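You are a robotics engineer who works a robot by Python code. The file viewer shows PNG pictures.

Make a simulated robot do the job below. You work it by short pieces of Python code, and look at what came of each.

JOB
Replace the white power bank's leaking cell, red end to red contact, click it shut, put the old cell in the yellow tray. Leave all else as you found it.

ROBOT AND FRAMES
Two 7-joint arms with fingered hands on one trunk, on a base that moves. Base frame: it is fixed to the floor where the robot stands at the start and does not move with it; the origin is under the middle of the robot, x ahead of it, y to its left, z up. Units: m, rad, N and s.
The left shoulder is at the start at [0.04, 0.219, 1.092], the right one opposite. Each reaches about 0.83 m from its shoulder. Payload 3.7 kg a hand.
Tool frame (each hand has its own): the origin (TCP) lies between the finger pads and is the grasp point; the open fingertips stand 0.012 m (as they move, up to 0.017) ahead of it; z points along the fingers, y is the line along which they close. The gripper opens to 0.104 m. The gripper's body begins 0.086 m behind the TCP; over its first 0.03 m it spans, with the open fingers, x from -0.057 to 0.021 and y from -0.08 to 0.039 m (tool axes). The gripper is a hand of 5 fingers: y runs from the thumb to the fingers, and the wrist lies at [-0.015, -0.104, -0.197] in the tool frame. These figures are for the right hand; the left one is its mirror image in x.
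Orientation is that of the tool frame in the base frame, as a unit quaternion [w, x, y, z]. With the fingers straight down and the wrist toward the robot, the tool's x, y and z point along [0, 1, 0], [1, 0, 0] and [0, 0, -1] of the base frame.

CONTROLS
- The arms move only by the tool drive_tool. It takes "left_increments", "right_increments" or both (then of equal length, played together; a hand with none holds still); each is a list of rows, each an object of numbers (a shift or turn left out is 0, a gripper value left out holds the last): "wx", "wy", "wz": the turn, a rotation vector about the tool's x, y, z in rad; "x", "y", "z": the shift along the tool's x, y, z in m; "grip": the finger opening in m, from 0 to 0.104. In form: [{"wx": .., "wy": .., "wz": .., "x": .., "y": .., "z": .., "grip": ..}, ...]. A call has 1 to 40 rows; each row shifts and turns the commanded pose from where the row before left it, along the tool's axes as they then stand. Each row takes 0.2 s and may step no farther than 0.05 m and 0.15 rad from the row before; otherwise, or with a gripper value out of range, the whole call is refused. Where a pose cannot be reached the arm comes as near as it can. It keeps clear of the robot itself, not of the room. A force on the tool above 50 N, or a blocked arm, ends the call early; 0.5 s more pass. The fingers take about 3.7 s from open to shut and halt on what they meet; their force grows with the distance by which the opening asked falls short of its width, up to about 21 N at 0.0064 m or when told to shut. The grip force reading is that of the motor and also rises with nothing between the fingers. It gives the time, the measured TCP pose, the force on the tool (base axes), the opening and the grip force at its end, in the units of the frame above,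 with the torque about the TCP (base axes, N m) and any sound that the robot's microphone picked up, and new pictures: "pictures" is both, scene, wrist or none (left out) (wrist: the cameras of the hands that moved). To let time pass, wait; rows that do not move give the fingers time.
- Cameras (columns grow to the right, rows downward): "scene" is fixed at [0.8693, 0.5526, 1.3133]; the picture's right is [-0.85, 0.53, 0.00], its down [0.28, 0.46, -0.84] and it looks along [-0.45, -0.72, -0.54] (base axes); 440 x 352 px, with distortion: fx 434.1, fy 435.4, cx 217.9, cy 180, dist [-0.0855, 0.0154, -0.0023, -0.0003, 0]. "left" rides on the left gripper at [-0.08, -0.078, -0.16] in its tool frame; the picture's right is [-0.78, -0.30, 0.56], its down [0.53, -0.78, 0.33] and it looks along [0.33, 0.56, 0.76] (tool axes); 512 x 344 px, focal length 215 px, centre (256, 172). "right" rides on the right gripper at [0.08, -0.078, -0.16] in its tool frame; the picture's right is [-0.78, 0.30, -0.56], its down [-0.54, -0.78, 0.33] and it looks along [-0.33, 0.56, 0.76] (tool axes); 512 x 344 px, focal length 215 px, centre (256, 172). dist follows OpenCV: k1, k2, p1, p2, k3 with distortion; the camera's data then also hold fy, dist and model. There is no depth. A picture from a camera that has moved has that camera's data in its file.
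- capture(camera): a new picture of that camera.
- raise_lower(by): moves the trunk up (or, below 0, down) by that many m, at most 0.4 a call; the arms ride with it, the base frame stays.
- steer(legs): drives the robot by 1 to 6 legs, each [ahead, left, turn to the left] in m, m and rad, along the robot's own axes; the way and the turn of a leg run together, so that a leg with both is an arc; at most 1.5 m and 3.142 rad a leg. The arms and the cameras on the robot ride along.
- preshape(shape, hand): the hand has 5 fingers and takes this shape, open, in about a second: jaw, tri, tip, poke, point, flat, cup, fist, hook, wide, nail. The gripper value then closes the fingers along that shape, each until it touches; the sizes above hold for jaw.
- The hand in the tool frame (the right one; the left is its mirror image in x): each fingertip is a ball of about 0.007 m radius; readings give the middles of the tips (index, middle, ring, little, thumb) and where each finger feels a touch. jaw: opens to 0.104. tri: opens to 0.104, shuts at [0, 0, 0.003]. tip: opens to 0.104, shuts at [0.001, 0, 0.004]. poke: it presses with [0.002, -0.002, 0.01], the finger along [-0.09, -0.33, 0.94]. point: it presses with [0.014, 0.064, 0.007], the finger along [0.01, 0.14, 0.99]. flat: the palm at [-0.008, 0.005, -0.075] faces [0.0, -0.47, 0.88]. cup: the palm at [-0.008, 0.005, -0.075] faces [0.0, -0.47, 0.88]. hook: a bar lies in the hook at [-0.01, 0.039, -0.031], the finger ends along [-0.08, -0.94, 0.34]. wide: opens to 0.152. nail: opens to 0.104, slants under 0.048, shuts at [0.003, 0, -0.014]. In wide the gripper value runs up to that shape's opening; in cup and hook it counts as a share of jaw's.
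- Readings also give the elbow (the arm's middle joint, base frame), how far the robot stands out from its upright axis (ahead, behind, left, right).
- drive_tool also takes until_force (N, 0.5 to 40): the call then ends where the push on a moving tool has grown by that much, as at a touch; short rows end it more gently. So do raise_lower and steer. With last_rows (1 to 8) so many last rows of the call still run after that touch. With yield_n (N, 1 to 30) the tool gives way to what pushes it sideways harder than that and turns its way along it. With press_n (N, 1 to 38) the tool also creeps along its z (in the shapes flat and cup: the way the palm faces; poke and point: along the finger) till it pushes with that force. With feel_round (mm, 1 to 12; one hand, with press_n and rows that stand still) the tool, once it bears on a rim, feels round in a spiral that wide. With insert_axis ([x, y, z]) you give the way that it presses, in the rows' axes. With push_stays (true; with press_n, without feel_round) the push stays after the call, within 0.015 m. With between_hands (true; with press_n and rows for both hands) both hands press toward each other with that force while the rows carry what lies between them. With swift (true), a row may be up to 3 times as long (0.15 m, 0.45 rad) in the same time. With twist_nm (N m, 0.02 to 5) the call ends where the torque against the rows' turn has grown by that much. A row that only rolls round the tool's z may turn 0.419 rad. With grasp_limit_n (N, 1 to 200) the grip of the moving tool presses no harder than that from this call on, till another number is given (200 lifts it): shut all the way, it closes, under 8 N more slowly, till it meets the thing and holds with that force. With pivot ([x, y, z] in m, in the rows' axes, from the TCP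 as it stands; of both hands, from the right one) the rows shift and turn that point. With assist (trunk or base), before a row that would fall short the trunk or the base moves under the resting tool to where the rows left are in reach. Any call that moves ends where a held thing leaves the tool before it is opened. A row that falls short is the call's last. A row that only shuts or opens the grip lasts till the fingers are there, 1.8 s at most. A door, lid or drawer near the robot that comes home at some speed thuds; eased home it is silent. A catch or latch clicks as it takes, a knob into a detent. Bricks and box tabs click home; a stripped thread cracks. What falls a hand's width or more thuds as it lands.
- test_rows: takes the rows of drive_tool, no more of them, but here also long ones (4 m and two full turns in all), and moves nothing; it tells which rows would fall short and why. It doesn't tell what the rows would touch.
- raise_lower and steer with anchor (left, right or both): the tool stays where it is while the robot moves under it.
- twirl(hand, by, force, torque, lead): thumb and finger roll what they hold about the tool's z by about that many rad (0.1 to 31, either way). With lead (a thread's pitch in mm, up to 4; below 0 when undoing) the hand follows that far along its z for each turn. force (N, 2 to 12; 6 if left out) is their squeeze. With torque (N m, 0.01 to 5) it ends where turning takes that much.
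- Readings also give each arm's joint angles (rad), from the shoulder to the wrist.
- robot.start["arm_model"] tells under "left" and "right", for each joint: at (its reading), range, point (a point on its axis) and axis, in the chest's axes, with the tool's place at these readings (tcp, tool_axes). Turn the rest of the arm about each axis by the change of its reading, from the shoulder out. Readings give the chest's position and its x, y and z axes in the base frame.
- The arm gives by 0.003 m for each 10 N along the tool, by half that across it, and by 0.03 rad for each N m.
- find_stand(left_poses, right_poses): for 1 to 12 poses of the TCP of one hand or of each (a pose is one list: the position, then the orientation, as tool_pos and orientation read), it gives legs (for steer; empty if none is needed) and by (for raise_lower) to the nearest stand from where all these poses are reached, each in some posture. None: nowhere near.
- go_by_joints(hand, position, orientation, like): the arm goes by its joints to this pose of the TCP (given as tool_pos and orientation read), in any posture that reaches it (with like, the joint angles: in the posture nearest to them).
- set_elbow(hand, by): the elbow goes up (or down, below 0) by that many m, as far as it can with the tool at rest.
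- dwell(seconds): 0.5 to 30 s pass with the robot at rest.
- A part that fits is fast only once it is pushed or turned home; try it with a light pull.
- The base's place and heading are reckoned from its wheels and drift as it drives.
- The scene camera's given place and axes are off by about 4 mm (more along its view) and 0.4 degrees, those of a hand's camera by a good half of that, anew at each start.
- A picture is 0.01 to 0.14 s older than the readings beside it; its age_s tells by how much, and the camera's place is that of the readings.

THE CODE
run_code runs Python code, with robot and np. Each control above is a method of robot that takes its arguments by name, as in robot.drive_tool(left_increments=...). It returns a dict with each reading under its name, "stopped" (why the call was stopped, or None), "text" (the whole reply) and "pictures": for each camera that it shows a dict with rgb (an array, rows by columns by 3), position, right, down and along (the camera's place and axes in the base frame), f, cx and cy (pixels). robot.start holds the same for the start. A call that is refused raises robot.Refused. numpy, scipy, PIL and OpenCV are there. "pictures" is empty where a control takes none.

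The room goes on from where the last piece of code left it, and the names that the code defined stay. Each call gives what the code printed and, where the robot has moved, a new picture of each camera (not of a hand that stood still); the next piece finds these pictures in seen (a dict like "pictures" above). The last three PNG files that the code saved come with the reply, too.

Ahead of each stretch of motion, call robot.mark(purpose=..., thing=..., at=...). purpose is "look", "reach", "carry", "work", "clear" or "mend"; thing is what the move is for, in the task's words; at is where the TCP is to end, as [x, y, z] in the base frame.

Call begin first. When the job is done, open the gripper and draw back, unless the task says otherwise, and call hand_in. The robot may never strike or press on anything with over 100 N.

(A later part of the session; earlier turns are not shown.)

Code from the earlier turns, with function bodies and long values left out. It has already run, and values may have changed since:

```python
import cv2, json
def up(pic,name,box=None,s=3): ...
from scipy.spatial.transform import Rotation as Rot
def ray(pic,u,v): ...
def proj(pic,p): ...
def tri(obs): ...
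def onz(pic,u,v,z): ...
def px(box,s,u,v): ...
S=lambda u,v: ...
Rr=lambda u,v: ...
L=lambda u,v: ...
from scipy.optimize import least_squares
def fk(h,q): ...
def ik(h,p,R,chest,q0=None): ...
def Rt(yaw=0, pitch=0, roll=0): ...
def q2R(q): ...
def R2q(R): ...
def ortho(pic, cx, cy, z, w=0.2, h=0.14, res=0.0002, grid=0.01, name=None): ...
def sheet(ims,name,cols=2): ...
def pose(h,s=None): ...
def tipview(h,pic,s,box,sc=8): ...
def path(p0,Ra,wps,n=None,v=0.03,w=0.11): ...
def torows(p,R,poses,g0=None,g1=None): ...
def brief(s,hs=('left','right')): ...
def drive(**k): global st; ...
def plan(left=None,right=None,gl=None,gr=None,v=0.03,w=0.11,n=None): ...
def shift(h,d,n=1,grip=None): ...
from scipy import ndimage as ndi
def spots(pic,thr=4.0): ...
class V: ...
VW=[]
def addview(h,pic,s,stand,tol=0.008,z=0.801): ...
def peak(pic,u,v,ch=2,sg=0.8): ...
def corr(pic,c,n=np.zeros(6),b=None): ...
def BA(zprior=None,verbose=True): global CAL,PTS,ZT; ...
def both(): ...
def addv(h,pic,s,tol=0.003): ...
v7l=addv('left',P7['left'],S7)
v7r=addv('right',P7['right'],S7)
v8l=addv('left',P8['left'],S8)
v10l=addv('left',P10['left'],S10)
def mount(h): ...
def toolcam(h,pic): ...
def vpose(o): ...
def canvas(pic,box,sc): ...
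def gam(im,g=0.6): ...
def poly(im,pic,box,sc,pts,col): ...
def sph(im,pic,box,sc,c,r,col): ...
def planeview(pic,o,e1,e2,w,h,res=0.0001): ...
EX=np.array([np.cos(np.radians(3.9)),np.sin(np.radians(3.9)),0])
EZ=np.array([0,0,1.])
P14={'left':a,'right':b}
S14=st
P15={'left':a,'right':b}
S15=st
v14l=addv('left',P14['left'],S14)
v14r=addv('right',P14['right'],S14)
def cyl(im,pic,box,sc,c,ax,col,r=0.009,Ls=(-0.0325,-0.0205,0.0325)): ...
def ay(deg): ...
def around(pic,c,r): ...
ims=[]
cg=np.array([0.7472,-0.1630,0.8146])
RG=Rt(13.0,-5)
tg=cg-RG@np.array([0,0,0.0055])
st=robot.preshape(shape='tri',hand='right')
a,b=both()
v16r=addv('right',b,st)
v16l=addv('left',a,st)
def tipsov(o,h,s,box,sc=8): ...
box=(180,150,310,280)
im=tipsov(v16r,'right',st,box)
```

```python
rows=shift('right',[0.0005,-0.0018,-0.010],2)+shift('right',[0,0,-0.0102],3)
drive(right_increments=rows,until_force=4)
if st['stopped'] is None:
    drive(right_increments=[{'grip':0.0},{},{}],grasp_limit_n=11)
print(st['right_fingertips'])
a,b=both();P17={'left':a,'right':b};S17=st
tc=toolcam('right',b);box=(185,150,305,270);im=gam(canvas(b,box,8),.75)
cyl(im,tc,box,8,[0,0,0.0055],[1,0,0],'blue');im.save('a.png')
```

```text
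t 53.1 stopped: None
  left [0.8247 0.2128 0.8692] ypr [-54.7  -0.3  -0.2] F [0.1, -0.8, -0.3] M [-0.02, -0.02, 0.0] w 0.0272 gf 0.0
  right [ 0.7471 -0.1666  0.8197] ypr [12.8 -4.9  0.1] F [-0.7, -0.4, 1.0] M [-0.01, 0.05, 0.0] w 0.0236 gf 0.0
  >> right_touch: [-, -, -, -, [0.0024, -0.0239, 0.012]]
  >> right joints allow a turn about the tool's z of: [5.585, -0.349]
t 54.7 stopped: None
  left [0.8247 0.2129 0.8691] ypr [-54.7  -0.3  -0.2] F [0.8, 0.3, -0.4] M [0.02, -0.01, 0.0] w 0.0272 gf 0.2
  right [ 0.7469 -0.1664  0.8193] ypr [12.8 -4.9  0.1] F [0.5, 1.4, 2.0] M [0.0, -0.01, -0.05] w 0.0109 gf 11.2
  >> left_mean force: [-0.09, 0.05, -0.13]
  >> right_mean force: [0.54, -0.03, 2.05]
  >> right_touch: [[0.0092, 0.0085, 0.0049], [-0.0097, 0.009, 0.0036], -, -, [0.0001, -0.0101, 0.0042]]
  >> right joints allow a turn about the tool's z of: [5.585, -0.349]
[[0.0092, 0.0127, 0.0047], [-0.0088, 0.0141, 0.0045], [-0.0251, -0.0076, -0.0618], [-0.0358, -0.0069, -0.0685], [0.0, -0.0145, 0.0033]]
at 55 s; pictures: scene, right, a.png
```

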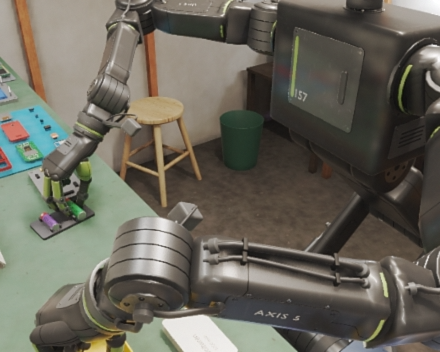

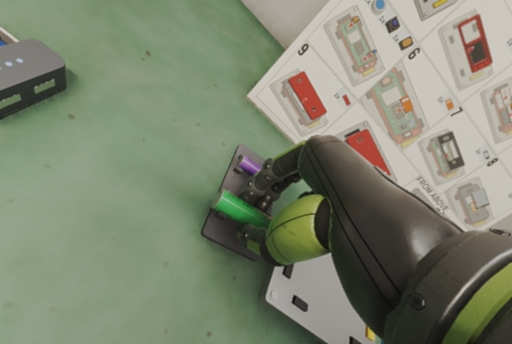

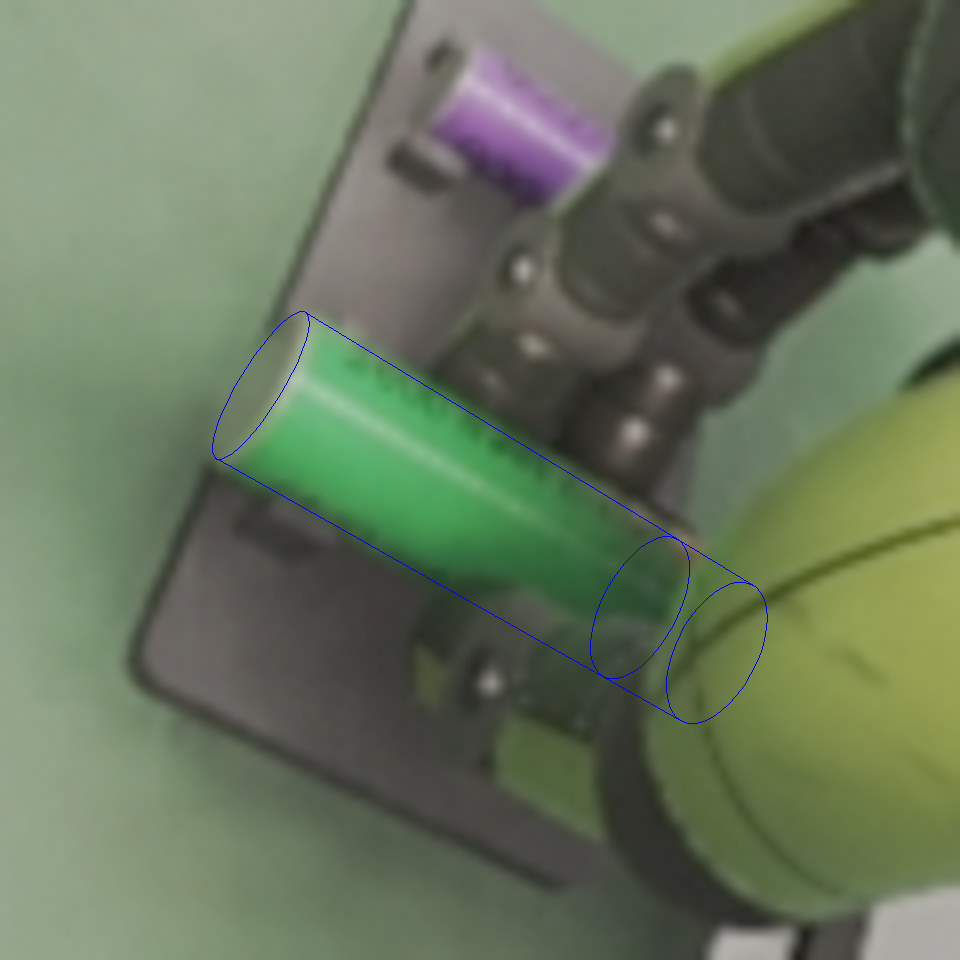

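```python
robot.mark(purpose='carry',thing="new green cell to the power bank's bay",at=[0.7155,0.0928,0.818])
p,R=pose('right')
pl=plan(right=[(p+[0,0,0.025],RG),([0.738,-0.09,0.872],Rt(10,-3)),([0.719,0.055,0.866],Rt(4.5,0)),([0.7155,0.0918,0.848],Rt(3.9)),([0.7155,0.0918,0.838],Rt(3.9))],v=0.02)
r=robot.test_rows(**pl)['text'];print(r)
if r.startswith('every'):
    drive(**pl);print(st['right_fingertips'])
    a,b=both();P18={'left':a,'right':b};S18=st
    tc=toolcam('right',b);box=(165,150,305,300);im=gam(canvas(b,box,7),.75)
    cyl(im,tc,box,7,[0,0,0.0055],[1,0,0],'blue');im.save('a.png')
    up(a,'l.png',(350,20,512,170),7)
```

```text
every row is in reach
right fingertips at the last pose, as now bent (base frame): [[0.726, 0.102, 0.833], [0.729, 0.085, 0.834], [0.709, 0.067, 0.9], [0.709, 0.056, 0.906], [0.699, 0.091, 0.835]]
t 60.0 stopped: None
  left [0.8236 0.2137 0.8706] ypr [-54.7  -0.3  -0.2] F [0.3, 1.0, 0.1] M [-0.02, 0.05, 0.01] w 0.0272 gf 0.1
  right [0.7127 0.093  0.8354] ypr [ 4.3 -0.2 -0.2] F [-0.5, -0.5, 0.0] M [-0.02, 0.0, -0.02] w 0.0106 gf 11.0
  >> right_touch: [[0.0091, 0.0085, 0.0049], [-0.0092, 0.0084, 0.0029], -, -, [0.0003, -0.0109, 0.0029]]
  >> right joints allow a turn about the tool's z of: [1.92, -1.047]
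[[0.0092, 0.0118, 0.0049], [-0.0091, 0.0127, 0.0041], [-0.0252, -0.0037, -0.0654], [-0.0369, -0.006, -0.0709], [-0.0006, -0.0153, 0.0028]]
at 60 s; pictures: scene, right, a.png, l.png
```

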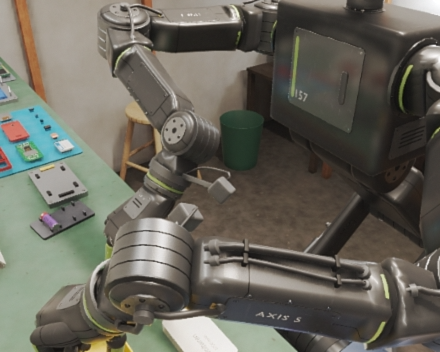

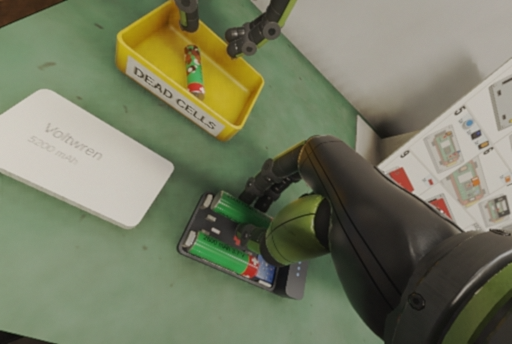

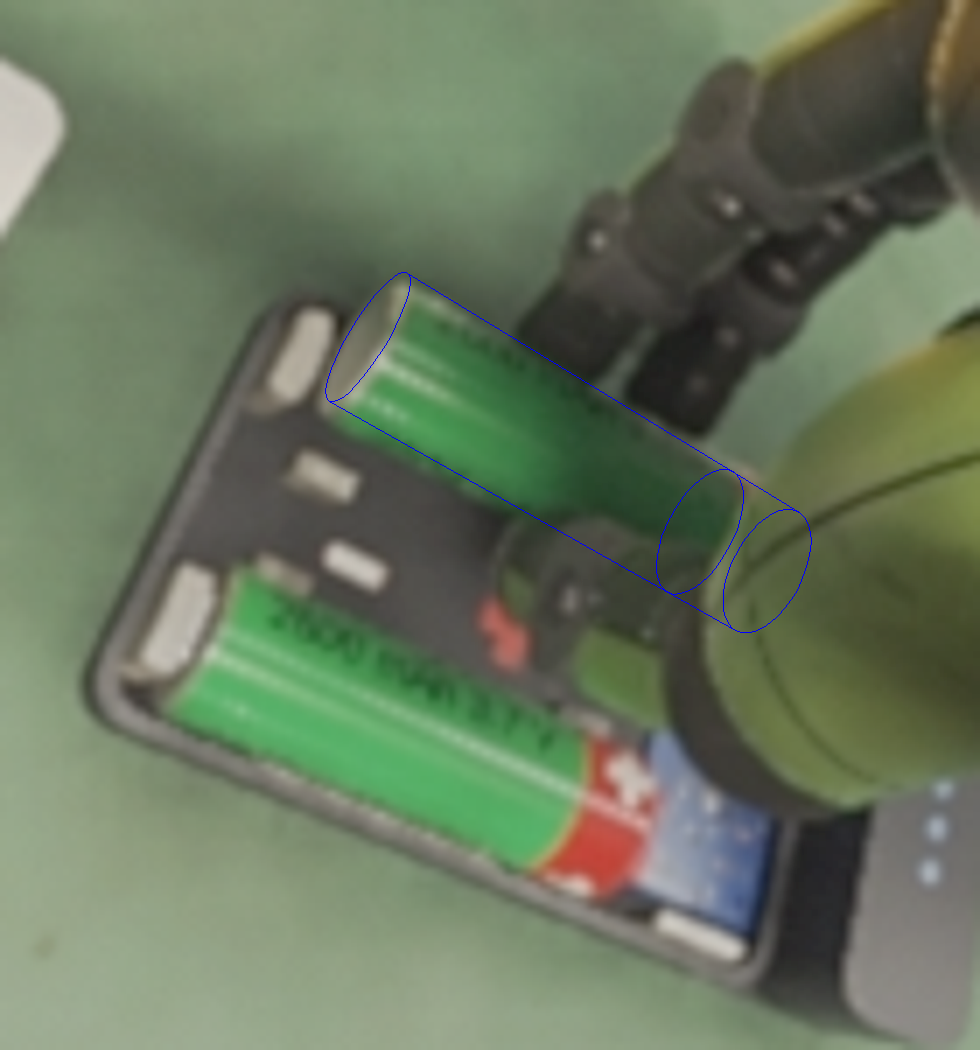

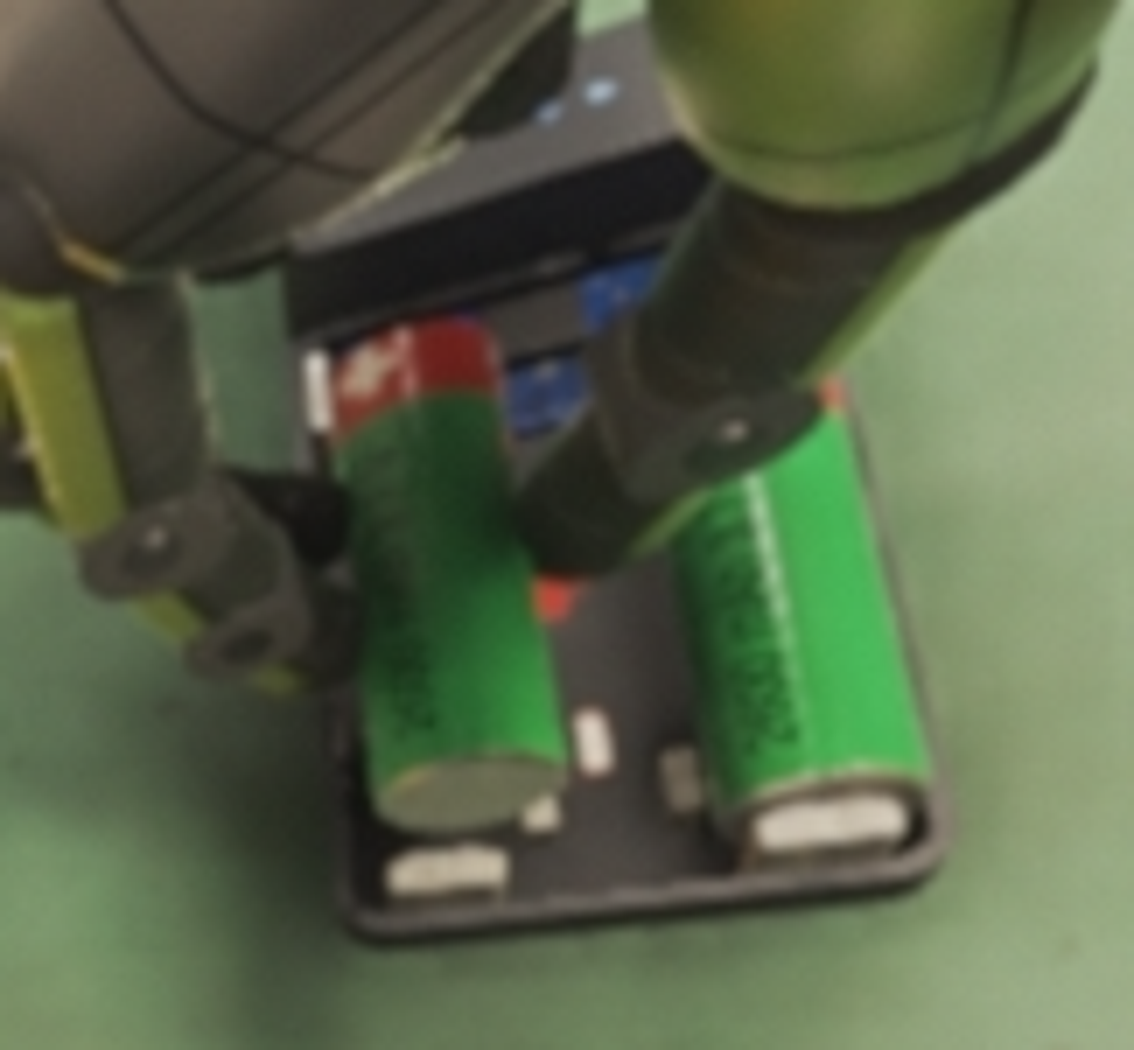

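```python
v18l=addv('left',P18['left'],S18);v18r=addv('right',P18['right'],S18)
def blob(pic,u,v,r=9):
    g=np.asarray(pic['rgb']).astype(float)[...,2]*0.6+np.asarray(pic['rgb']).astype(float)[...,0]*0.4
    u0=int(round(u))-r;v0=int(round(v))-r;w=cv2.resize(g[v0:v0+2*r+1,u0:u0+2*r+1],None,fx=5,fy=5,interpolation=cv2.INTER_CUBIC)
    c=r*5+2;th=(w[c-5:c+6,c-5:c+6].max()*0.6+np.percentile(w,35)*0.4);lab,_=ndi.label(w>th);m=lab==lab[c,c];y,x=np.nonzero(m)
    return (u0+(x.mean()+.5)/5-.5,v0+(y.mean()+.5)/5-.5)
for k,ul,ur in(('Bminus',(594,741),(356,567)),('Bcfar',(447,870),(302,356)),('Bcnear',(832,821),(180,620))):
    v18l.obs[k]=blob(v18l.pic,*px((350,20),7,*ul),r=14);v18r.obs[k]=blob(v18r.pic,*px((165,150),7,*ur),r=12)
v18l.obs['Bled2']=peak(v18l.pic,*px((350,20),7,600,91))
for k,uv in enumerate([(930,872),(936,828)]): v18r.obs['Bled%d'%k]=peak(v18r.pic,*px((165,150),7,*uv))
for o in(v14l,v16l):
    for k in range(4): o.obs['Bled%d'%k]=peak(o.pic,*proj(o.pc,PTS['led%d'%k]+[0.0003,0.0003,0])[0])
    for k in('Bminus','Bcfar','Bcnear'):
        X=tri([(w.pc,)+w.obs[k] for w in(v18l,v18r)])[0];o.obs[k]=blob(o.pic,*proj(o.pc,X)[0],r=14)
BA(zprior={'ledm':0.8238})
def axv(yaw,tilt): return ay(yaw)*np.cos(np.radians(tilt))+EZ*np.sin(np.radians(tilt))
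def cylpts(pic,x,r=0.009):
    c=x[:3];ax=axv(x[3],x[4]);d=pic['position']-c;d=d-ax*(d@ax);D=np.linalg.norm(d);d/=D;n=np.cross(ax,d);P=[];Q=[]
    for s in(1,-1):
        o=r*(d*r/D+s*n*np.sqrt(1-(r/D)**2))
        for l in np.linspace(-0.018,0.03,25): P.append(c+o+ax*l);Q.append((ax,o))
    for l,sg in((0.0325,1),(x[5],-1)):
        for t in np.linspace(-1.1,1.1,13):
            o=r*(np.cos(t)*d+np.sin(t)*n);P.append(c+o+ax*l);Q.append((np.cross(ax,o)/r,ax*sg*r))
    return np.array(P),np.array([q[0] for q in Q]),np.array([q[1] for q in Q])
def fitcyl(pcs,x0):
    x=np.array(x0,float)
    for it in range(4):
        E=[]
        for pc in pcs:
            rgb=np.asarray(pc['rgb']).astype(float);G=(rgb[...,1]-rgb[...,0])
            P,T,O=cylpts(pc,x);uv=proj(pc,P);t=proj(pc,P+T*1e-4)-uv;n=np.stack([t[:,1],-t[:,0]],1);n/=np.linalg.norm(n,axis=1)[:,None]
            n*=np.sign(((proj(pc,P+O*0.01)-uv)*n).sum(1))[:,None]
            s=np.arange(-3,3.01,.1);pts=uv[:,None]+s[None,:,None]*n[:,None]
            pr=ndi.map_coordinates(ndi.gaussian_filter(G,0.7),[pts[...,1],pts[...,0]],order=3);g=-np.gradient(pr,axis=1)*10;k=g.argmax(1)
            ok=(g.max(1)>12)&(k>2)&(k<len(s)-3);E.append((uv+s[k][:,None]*n,n,ok))
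        def f(y): return np.concatenate([(((proj(pc,cylpts(pc,y)[0])-e)*n).sum(1))[ok] for pc,(e,n,ok) in zip(pcs,E)]+[(y-x0)/np.array([.02,.02,.02,20,20,.003])])
        sol=least_squares(f,x,loss='soft_l1',f_scale=.3,x_scale=[.001,.001,.001,1,1,.001]);x=sol.x
    print(x.round(4),'n',[int(e[2].sum()) for e in E],'mad',np.median(abs(sol.fun)).round(2));return x
xg=fitcyl([v18l.pc,v18r.pc],[0.679,0.0905,0.8123,3.9,0,-0.0205])
xg2=fitcyl([v14l.pc,v16l.pc,v18r.pc],[0.679,0.0905,0.8123,3.9,0,-0.0205])
p,R=vpose(v18r);print(p)
xn=fitcyl([v18l.pc,v18r.pc],list(p+R@[0,-0.0008,0.0055])+[4.3,0,-0.0205])
xg0=fitcyl([v7l.pc,v8l.pc,v10l.pc,v7r.pc],[0.679,0.0905,0.8123,3.9,0,-0.0205])
ims=[]
for o,box in((v18l,(380,50,500,170)),(v18r,(170,175,290,295))):
    im=gam(canvas(o.pic,box,7),.8)
    for x in(xg,xn): cyl(im,o.pc,box,7,x[:3],axv(x[3],x[4]),'blue',Ls=(-0.0315,x[5],0.0325))
    ims.append(im)
sheet(ims,'a.png')
ims=[]
for o in(v8l,v10l):
    box=around(o.pc,xg0[:3]+EX*.018,75);im=canvas(o.pic,box,6)
    for off in(0,0.036): cyl(im,o.pc,box,6,xg0[:3]+EX*off,axv(xg0[3],0),'blue',Ls=(-0.0315,xg0[5],0.0325))
    ims.append(im)
sheet(ims,'b.png')
```

```text
cal [[ 1.2  1.  -5.3  0.2  3.5 -1.1]
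 [ 1.3 -3.   1.6 -2.6  1.9  1.2]
 [-0.4  2.1 -0.  -3.4  5.   2.6]] sd [[0.5 0.5 0.6 1.  1.1 1.3]
 [0.6 0.5 0.5 1.3 1.2 1.1]
 [2.5 2.6 2.2 3.2 3.2 3.8]] drift [-3.  -1.8  1.9] z 0.8002 0.0006
[('left', 5, 0.17), ('right', 7, 0.17), ('left', 16, 0.16), ('right', 20, 0.09), ('left', 16, 0.19), ('right', 15, 0.13), ('scene', 6, 0.1), ('left', 9, 0.14), ('right', 5, 0.09), ('left', 12, 0.12), ('left', 8, 0.12), ('right', 7, 0.21), ('left', 7, 0.15), ('left', 13, 0.12), ('right', 5, 0.13), ('left', 14, 0.35), ('right', 12, 0.1), ('left', 6, 0.08), ('right', 11, 0.1), ('left', 16, 0.18), ('left', 12, 3.17), ('right', 12, 0.19)]
{'Bcfar': (array([0.7113, 0.1287, 0.814 ]), array([0.0003, 0.0004, 0.001 ])), 'Bcnear': (array([0.6753, 0.1252, 0.8138]), array([0.0004, 0.0004, 0.0009])), 'Bled0': (array([0.6954, 0.0153, 0.8239]), array([0.0003, 0.0008, 0.001 ])), 'Bled1': (array([0.7014, 0.0159, 0.8238]), array([0.0003, 0.0008, 0.001 ])), 'Bled2': (array([ 0.7068, -0.0036,  0.8056]), array([0.0004, 0.0079, 0.0071])), 'Bled3': (array([0.7133, 0.0174, 0.8241]), array([0.0004, 0.0052, 0.0048])), 'Bminus': (array([0.6958, 0.1054, 0.8024]), array([0.0003, 0.0005, 0.001 ])), 'led0': (array([0.6941, 0.0153, 0.8243]), array([0.0004, 0.0004, 0.0008])), 'led0b': (array([0.6943, 0.0158, 0.8245]), array([0.0004, 0.0004, 0.0008])), 'led1': (array([0.7002, 0.0158, 0.8242]), array([0.0005, 0.0004, 0.001 ])), 'led2': (array([0.7061, 0.0161, 0.8245]), array([0.0005, 0.0004, 0.001 ])), 'led3': (array([0.7121, 0.0166, 0.8244]), array([0.0005, 0.0004, 0.001 ])), 'ledm': (array([0.7031, 0.016 , 0.8241]), array([0.0004, 0.0003, 0.0006]))}
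[ 0.6789  0.0896  0.8111  5.73    0.7874 -0.0194] n [38, 70] mad 0.1
[ 0.6788  0.0895  0.8114  5.5636 -0.0198 -0.0191] n [74, 74, 69] mad 0.2
[0.71277325 0.09447877 0.83621915]
[ 0.7129  0.0942  0.8317  6.647  -0.3801 -0.0193] n [38, 23] mad 0.2
[ 0.6787  0.0899  0.8124  4.961  -0.1987 -0.019 ] n [74, 74, 73, 68] mad 0.2
at 60 s; pictures: a.png, b.png
```

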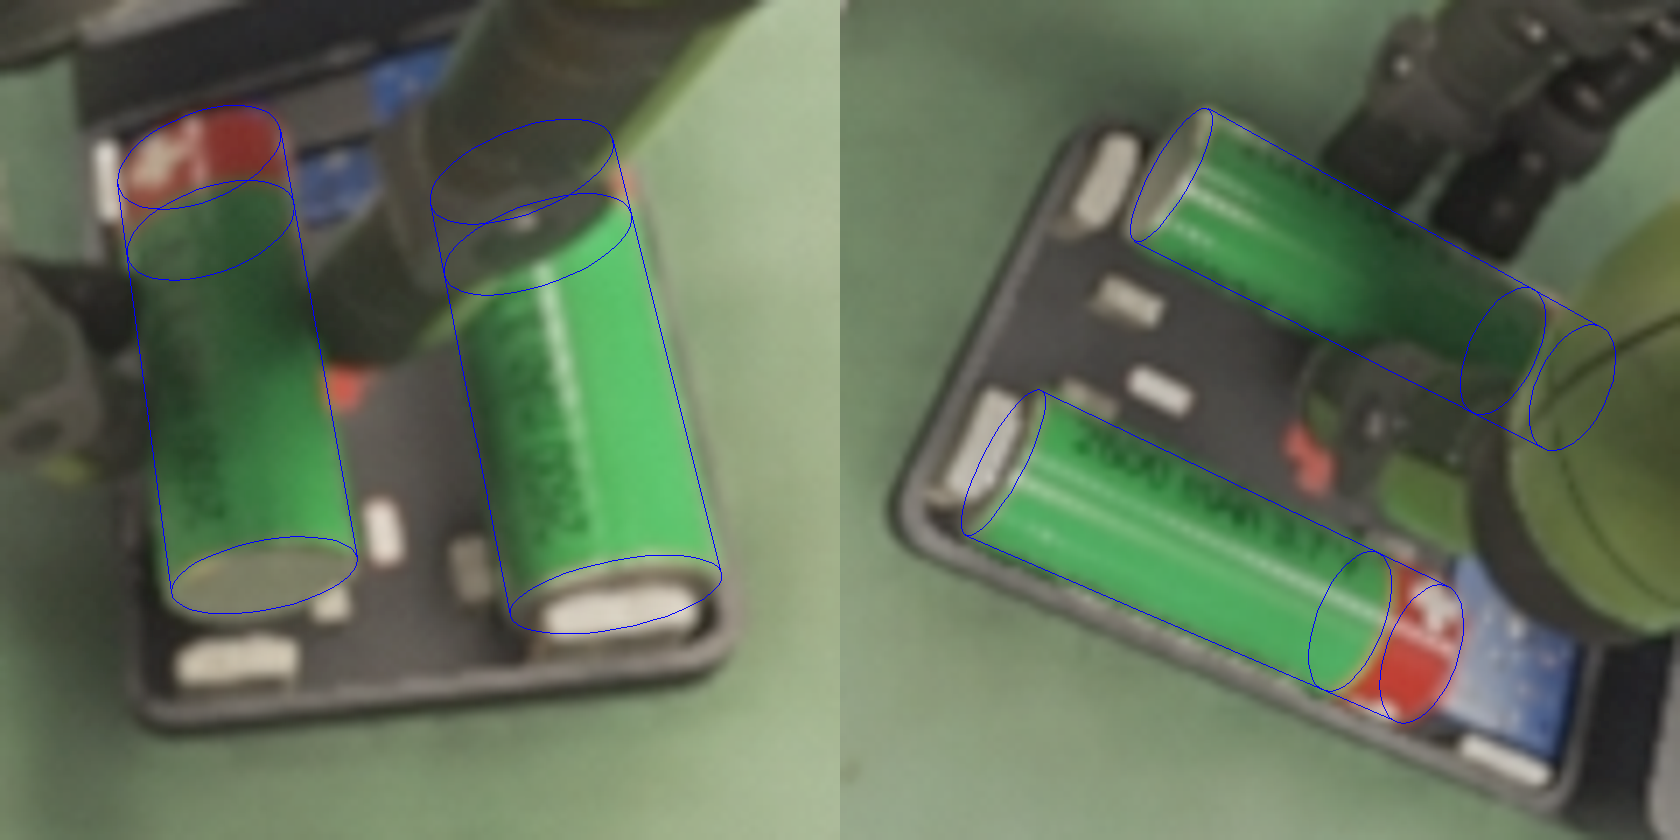

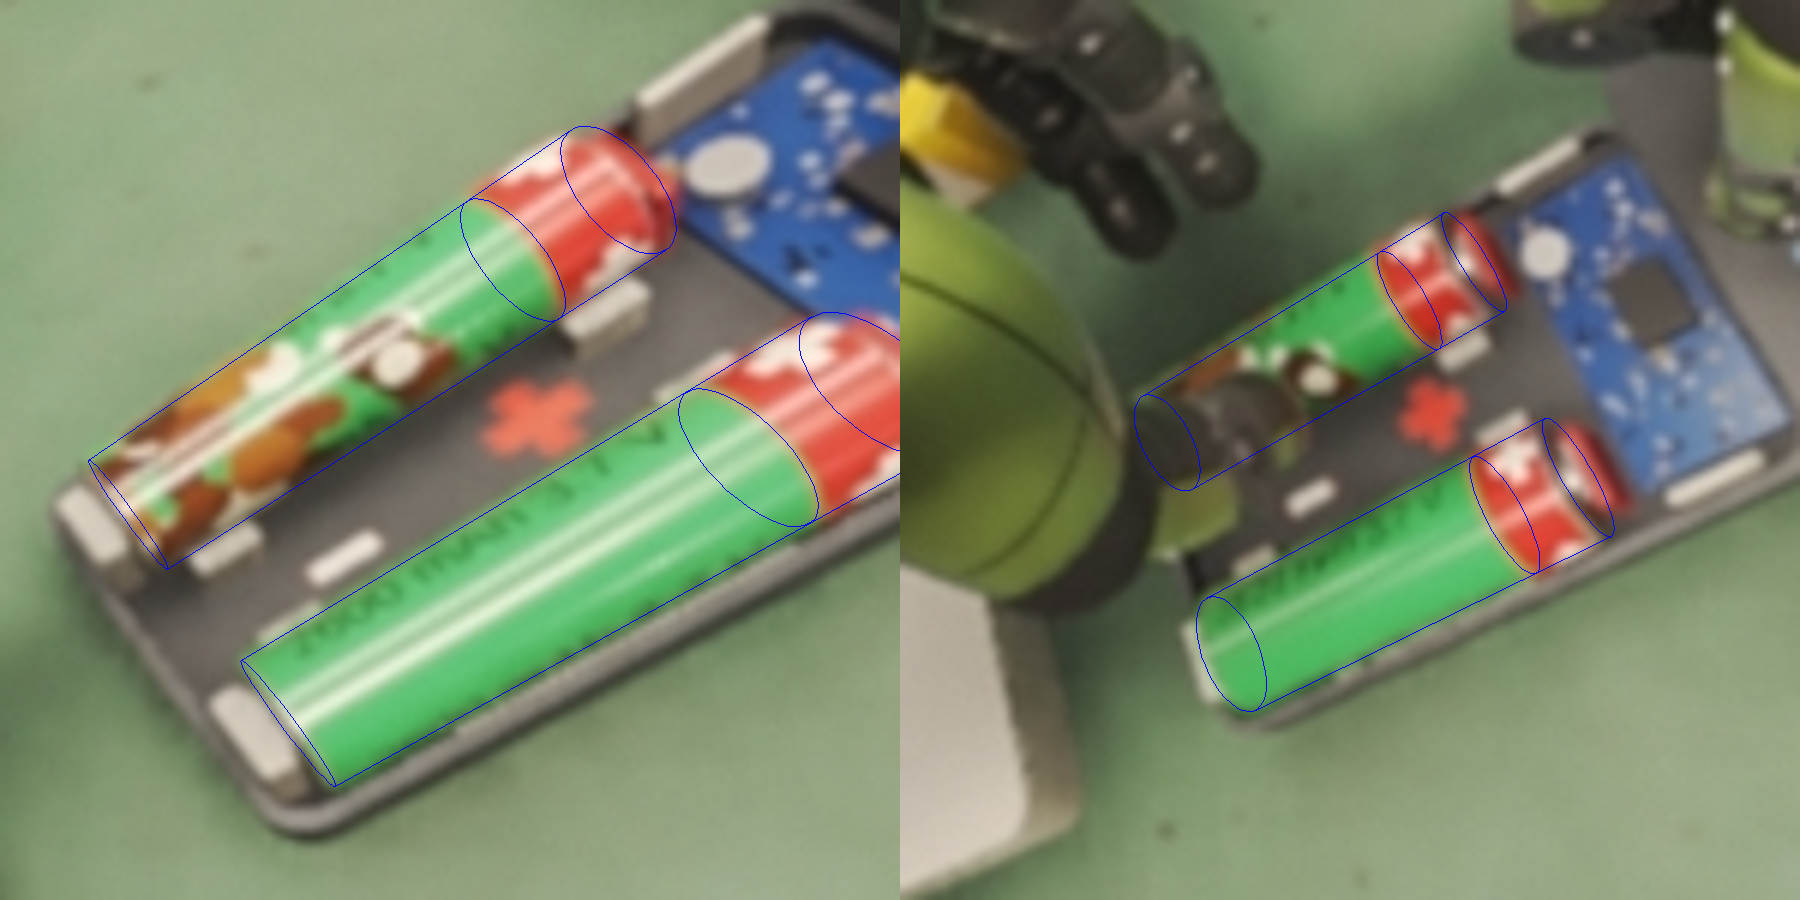

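```python
v18l.obs['Bled0']=v18l.obs.pop('Bled2');BA(zprior={'ledm':0.8238},verbose=False);print([round(float(np.sqrt(np.mean(o.e**2))),2) for o in VW[-7:]])
xg=fitcyl([v18l.pc,v18r.pc],xg);xn=fitcyl([v18l.pc,v18r.pc],xn)
dB=PTS['Bcfar']-PTS['Bcnear'];yb=np.degrees(np.arctan2(dB[1],dB[0]));print(dB,yb)
d=xg[:3]+dB*[1,1,0]-xn[:3];print('delta',d,'yaw',yb-xn[3])
def rel(h,d,yaw=0,n=3,rv=None):
    p,R=pose(h);Q=Rot.from_rotvec(np.radians([0,0,yaw] if rv is None else rv))
    return torows(p,R,[(p+np.array(d)*k/n,(Q**(k/n)).as_matrix()@R) for k in range(1,n+1)])
def look():
    a,b=both();out=[]
    for h,pic in(('left',a),('right',b)):
        o=addv(h,pic,st);out.append(o)
    return out
def addB(o,keys):
    for k in keys:
        uv=proj(o.pc,PTS[k])[0];w=peak(o.pic,*uv) if 'led' in k else blob(o.pic,*uv,r=14)
        if np.linalg.norm(np.array(w)-uv)<2.5: o.obs[k]=w
assert np.abs(d[:2]).max()<0.004
drive(right_increments=rel('right',[d[0],d[1],-0.0065],yb-xn[3],3))
vl,vr=look();addB(vl,['Bcnear','Bminus','Bled0']);addB(vr,['Bcnear','Bcfar','Bminus','Bled0'])
BA(zprior={'ledm':0.8238},verbose=False);print([(len(o.obs),round(float(np.sqrt(np.mean(o.e**2))),2)) for o in VW[-2:]],vpose(vr)[0])
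xg=fitcyl([vl.pc,vr.pc],xg);xn=fitcyl([vl.pc,vr.pc],xn+np.r_[d[0],d[1],-0.0065,yb-xn[3],0,0])
d=xg[:3]+dB*[1,1,0]-xn[:3];print('delta',d,'yaw',yb-xn[3])
def showcells():
    ims=[]
    for o,box in((vl,(380,50,500,170)),(vr,(170,175,290,295))):
        im=gam(canvas(o.pic,box,7),.8)
        for x in(xg,xn): cyl(im,o.pc,box,7,x[:3],axv(x[3],x[4]),'blue',Ls=(-0.0315,x[5],0.0325))
        ims.append(im)
    sheet(ims,'a.png')
showcells()
```

```text
[0.35, 0.1, 0.08, 0.1, 0.11, 0.13, 0.19]
[ 0.6788  0.0896  0.8113  5.6852  0.5859 -0.0192] n [38, 70] mad 0.1
[ 0.7128  0.0941  0.8319  6.6156 -0.7612 -0.0191] n [38, 23] mad 0.19
[0.03594523 0.00350701 0.00020524] 5.572453871068824
delta [ 0.00196316 -0.0009896  -0.02059102] yaw -1.0431543553072427
t 60.9 stopped: None
  left [0.8236 0.2138 0.8706] ypr [-54.7  -0.3  -0.2] F [0.0, 0.4, -1.3] M [0.02, 0.0, -0.03] w 0.0272 gf 0.0
  right [0.7169 0.0906 0.8294] ypr [ 3.4 -0.2 -0.3] F [-0.5, 0.0, -0.5] M [0.02, 0.01, -0.02] w 0.0109 gf 10.7
  >> right_touch: [[0.0085, 0.0077, 0.0053], [-0.0081, 0.0083, 0.0038], -, -, [0.0005, -0.0095, 0.0033]]
  >> right joints allow a turn about the tool's z of: [1.92, -1.047]
[(10, 0.5), (11, 0.12)] [0.71626833 0.09293519 0.83018032]
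[ 0.679   0.0897  0.8112  5.5582  1.0835 -0.0195] n [40, 71] mad 0.1
[ 0.7163  0.0929  0.8268  4.4034 -1.2844 -0.0184] n [36, 19] mad 0.11
delta [-0.00137854  0.00030427 -0.01561894] yaw 1.169067029168989
at 61 s; pictures: scene, right, a.png
```

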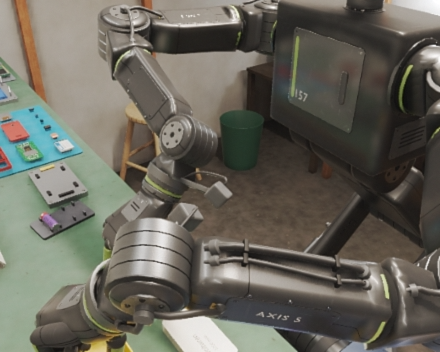

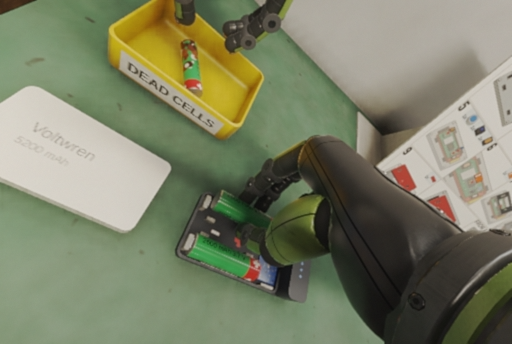

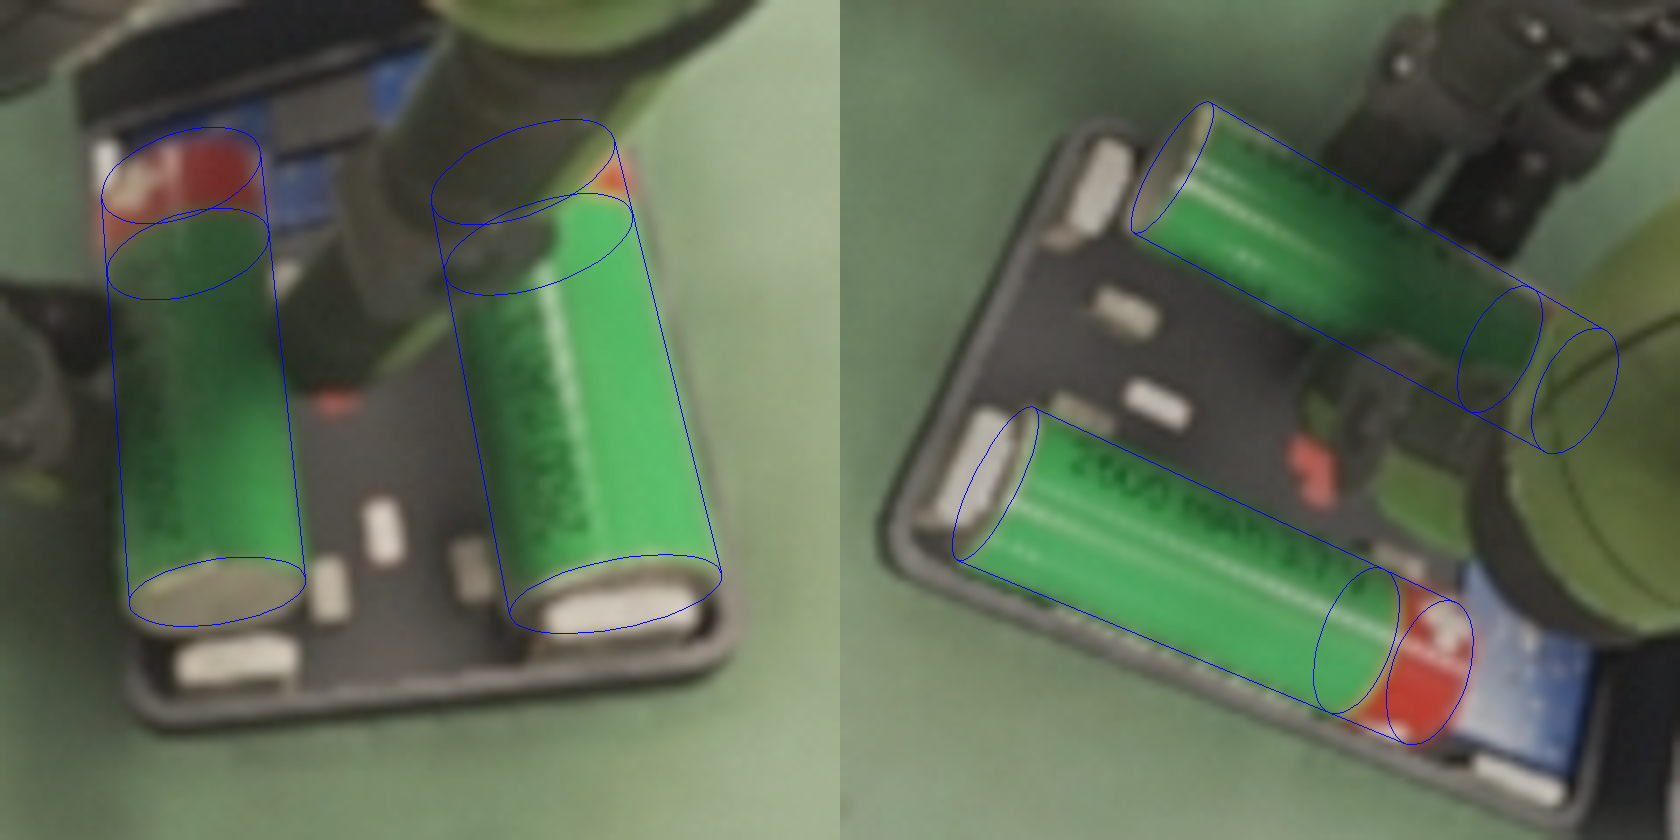

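```python
robot.mark(purpose='work',thing="new green cell (press it into the bay)",at=[0.7158,0.0918,0.816])
drive(right_increments=rel('right',[-0.0006,0.0002,-0.003],0.4,2)+shift('right',[0,0,-0.012],10),until_force=4);print(st['right_fingertips'])
vl,vr=look();addB(vl,['Bcnear','Bminus']);addB(vr,['Bcnear','Bminus','Bled0'])
BA(zprior={'ledm':0.8238},verbose=False);print([(len(o.obs),round(float(np.sqrt(np.mean(o.e**2))),2)) for o in VW[-2:]],vpose(vr)[0])
p,R=vpose(vr)
xg=fitcyl([vl.pc,vr.pc],xg);xn=fitcyl([vl.pc,vr.pc],list(p+R@[0,-0.0006,0.0048])+[5.5,0,-0.019])
d=xg[:3]+dB*[1,1,0]-xn[:3];print('delta',d,'yaw',yb-xn[3]);showcells()
```

```text
t 63.6 stopped: stopped in row 11 (right hand): the force on the tool changed by as much as was asked; the commanded pose now lies on the row's line, as far along as the tool got
  left [0.8236 0.2136 0.8706] ypr [-54.7  -0.3  -0.2] F [0.1, -0.9, -0.1] M [0.0, 0.0, 0.03] w 0.0272 gf 0.0
  right [0.7156 0.0915 0.8209] ypr [ 3.4 -0.2 -0.3] F [0.7, 0.7, -0.1] M [0.02, 0.0, 0.03] w 0.0113 gf 10.4
  >> right_touch: [[0.0091, 0.0085, 0.004], [-0.0091, 0.0083, 0.0032], -, -, [-0.0003, -0.0093, 0.0027]]
  >> right joints allow a turn about the tool's z of: [1.92, -1.047]
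  >> stopped in row 11 (right hand): the force on the tool changed by as much as was asked; the commanded pose now lies on the row's line, as far along as the tool got
[[0.0092, 0.0114, 0.0048], [-0.0091, 0.0127, 0.0041], [-0.0252, -0.0037, -0.0654], [-0.0369, -0.006, -0.0709], [0.0008, -0.0153, 0.0025]]
[(10, 0.12), (9, 0.09)] [0.71572524 0.09385098 0.82080879]
[ 0.679   0.0896  0.8115  5.8331  0.1799 -0.0192] n [36, 57] mad 0.1
[ 0.7154  0.0933  0.819   5.176  -3.1163 -0.0169] n [31, 14] mad 0.19
delta [-0.00048111 -0.00015063 -0.00753079] yaw 0.39648449080346193
at 64 s; pictures: scene, right, a.png
```

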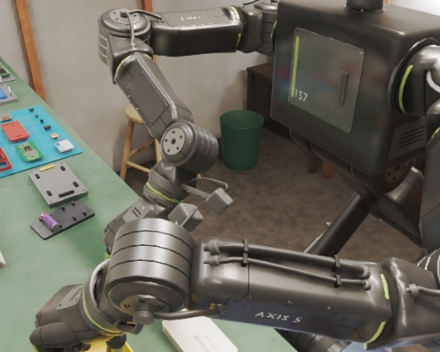

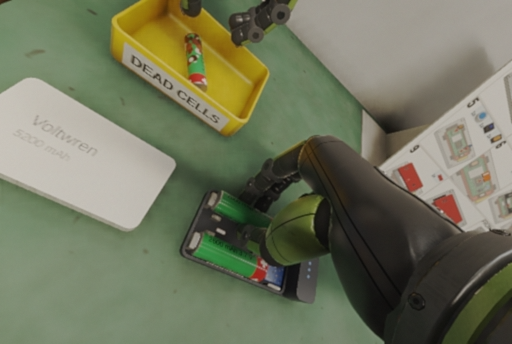

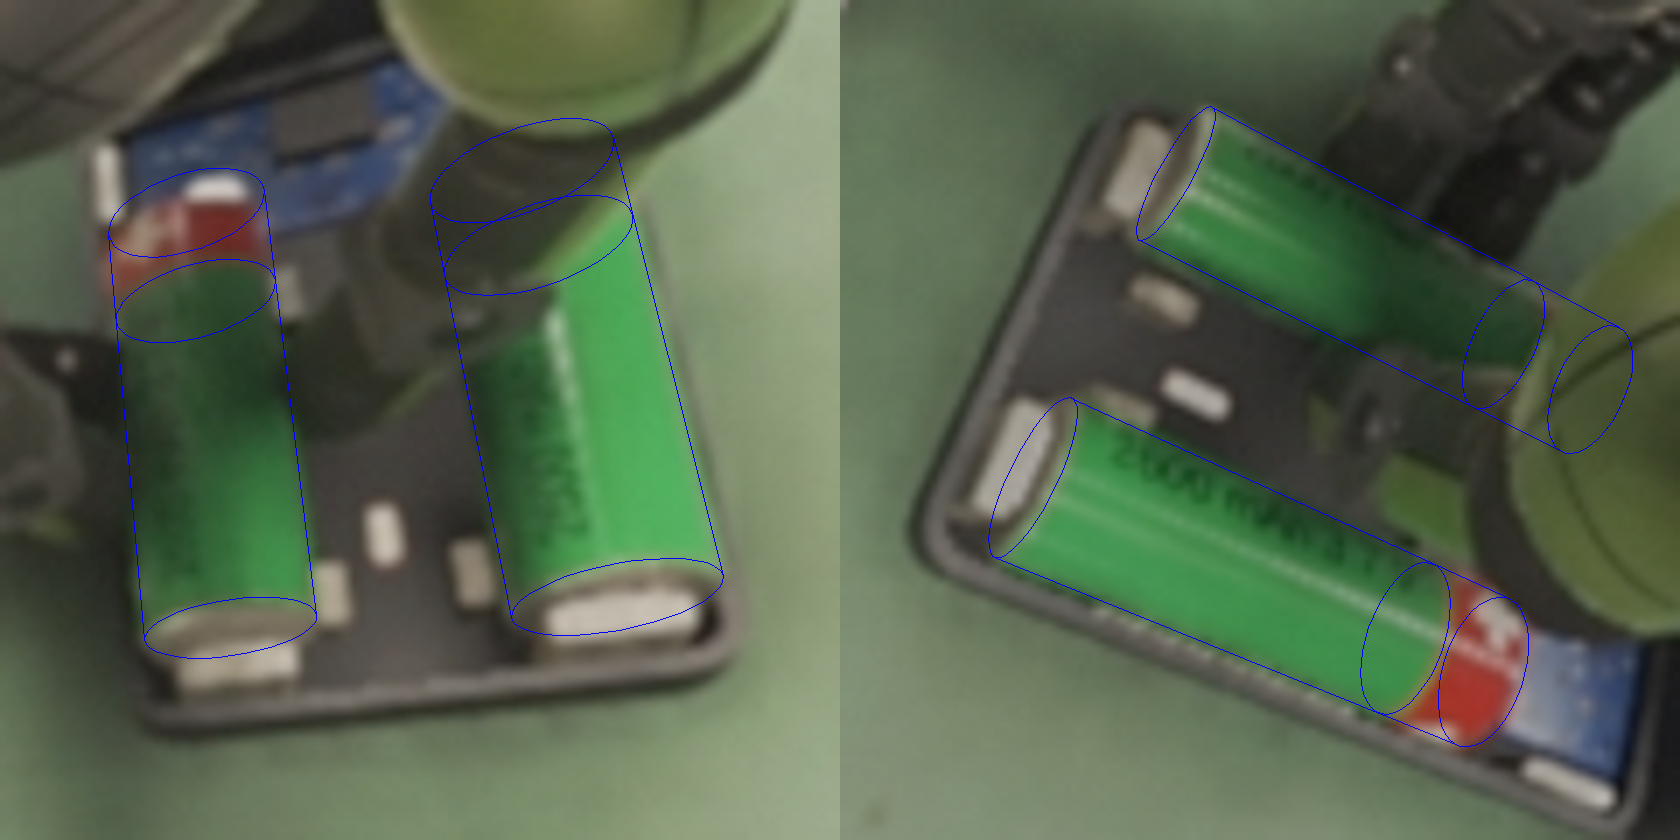

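```python
drive(right_increments=[{'z':0.001}]*7+[{}],until_force=14);print(st['right_fingertips'])
vl,vr=look();addB(vl,['Bcnear','Bminus']);addB(vr,['Bcnear','Bminus','Bled0'])
BA(zprior={'ledm':0.8238},verbose=False);print([(len(o.obs),round(float(np.sqrt(np.mean(o.e**2))),2)) for o in VW[-2:]],vpose(vr)[0])
xg=fitcyl([vl.pc,vr.pc],xg);xn=xg+np.r_[dB[:2],0,0,0,0];showcells()
```

```text
t 65.4 stopped: None
  left [0.8232 0.2136 0.8709] ypr [-54.7  -0.4  -0.1] F [0.0, -1.0, 1.2] M [0.01, 0.0, 0.05] w 0.0272 gf 0.1
  right [0.7149 0.0919 0.8196] ypr [ 3.4 -0.4 -0.3] F [-2.3, -1.4, 9.3] M [-0.1, -0.06, 0.04] w 0.0117 gf 11.0
  >> right_touch: [[0.0086, 0.0065, 0.0042], [-0.0114, 0.0095, 0.0076], -, -, [-0.0004, -0.0116, 0.0025]]
  >> right joints allow a turn about the tool's z of: [1.92, -1.047]
[[0.0093, 0.0109, 0.0042], [-0.009, 0.0117, 0.0031], [-0.0252, -0.0037, -0.0654], [-0.0369, -0.006, -0.0709], [0.0006, -0.0159, 0.0025]]
[(9, 0.17), (10, 0.27)] [0.71634999 0.09408946 0.81800515]
[ 0.6788  0.0895  0.8114  5.7089  0.4037 -0.0193] n [36, 61] mad 0.1
at 65 s; pictures: scene, right, a.png
```

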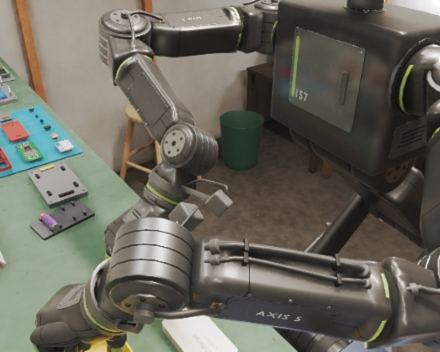

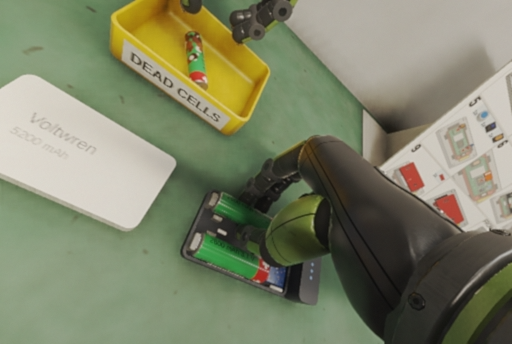

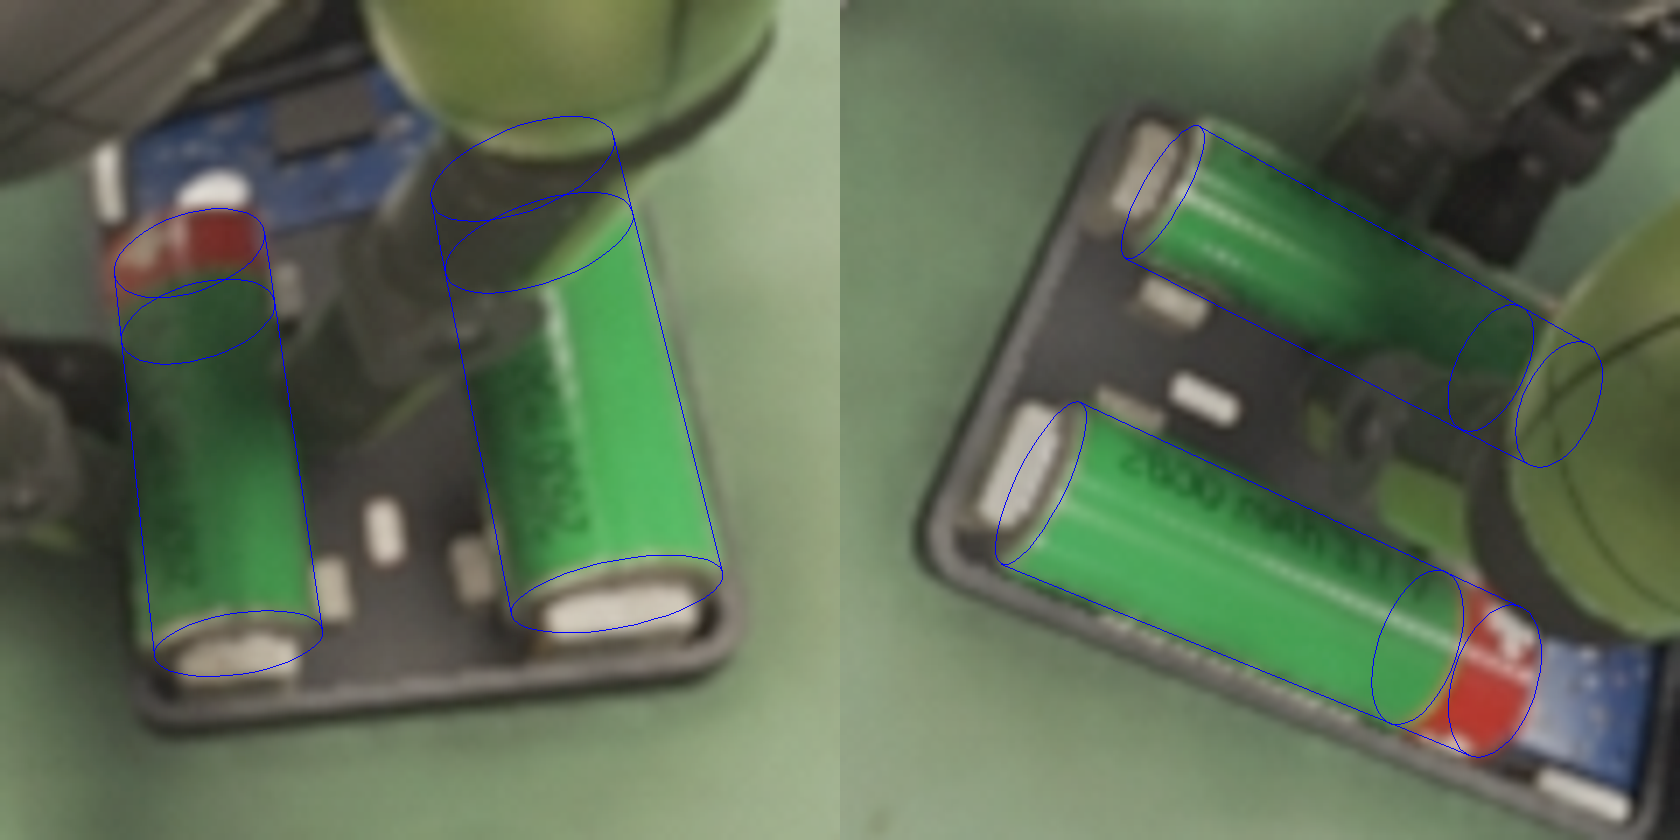

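```python
p,R=pose('right');c=p+R@[0,-0.0015,0.0045];poses=[]
for k in range(1,7):
    f=min(k/4,1);Q=R@Rot.from_rotvec([-0.14*f,0,0]).as_matrix();poses.append((c+np.array([-0.0008*f,0,-0.003*k/6])-Q@[0,-0.0015,0.0045],Q))
drive(right_increments=torows(p,R,poses)+[{},{}],until_force=9);print(st['right_fingertips'])
vl,vr=look();addB(vl,['Bcnear','Bminus']);addB(vr,['Bcnear','Bminus','Bled0'])
BA(zprior={'ledm':0.8238},verbose=False);print([(len(o.obs),round(float(np.sqrt(np.mean(o.e**2))),2)) for o in VW[-2:]],vpose(vr)[0])
xg=fitcyl([vl.pc,vr.pc],xg);xn=xg+np.r_[dB[:2],0,0,0,0];showcells()
```

```text
t 67.2 stopped: None
  left [0.8233 0.2137 0.8709] ypr [-54.7  -0.3  -0.2] F [-0.1, 0.3, 0.2] M [0.01, 0.01, -0.01] w 0.0272 gf 0.1
  right [0.7142 0.0913 0.8178] ypr [ 3.4 -8.  -0.2] F [-0.1, -1.9, 10.9] M [0.0, 0.11, 0.03] w 0.0108 gf 10.9
  >> left_mean force: [0.48, 0.39, 0.2]
  >> right_mean force: [0.08, -1.31, 9.79]
  >> right_touch: [[0.0081, 0.0091, 0.0039], [-0.0081, 0.0081, 0.0035], -, -, [0.0012, -0.0129, 0.0068]]
  >> right joints allow a turn about the tool's z of: [5.061, -1.222]
  >> heard: snap
[[0.0085, 0.0129, 0.006], [-0.0086, 0.0131, 0.0042], [-0.0252, -0.0037, -0.0654], [-0.0369, -0.006, -0.0709], [0.0004, -0.0157, 0.0034]]
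[(11, 0.28), (10, 0.19)] [0.71415515 0.0937467  0.81638023]
[ 0.6788  0.0895  0.8122  5.631  -0.2789 -0.0189] n [29, 43] mad 0.1
at 67 s; pictures: scene, right, a.png
```

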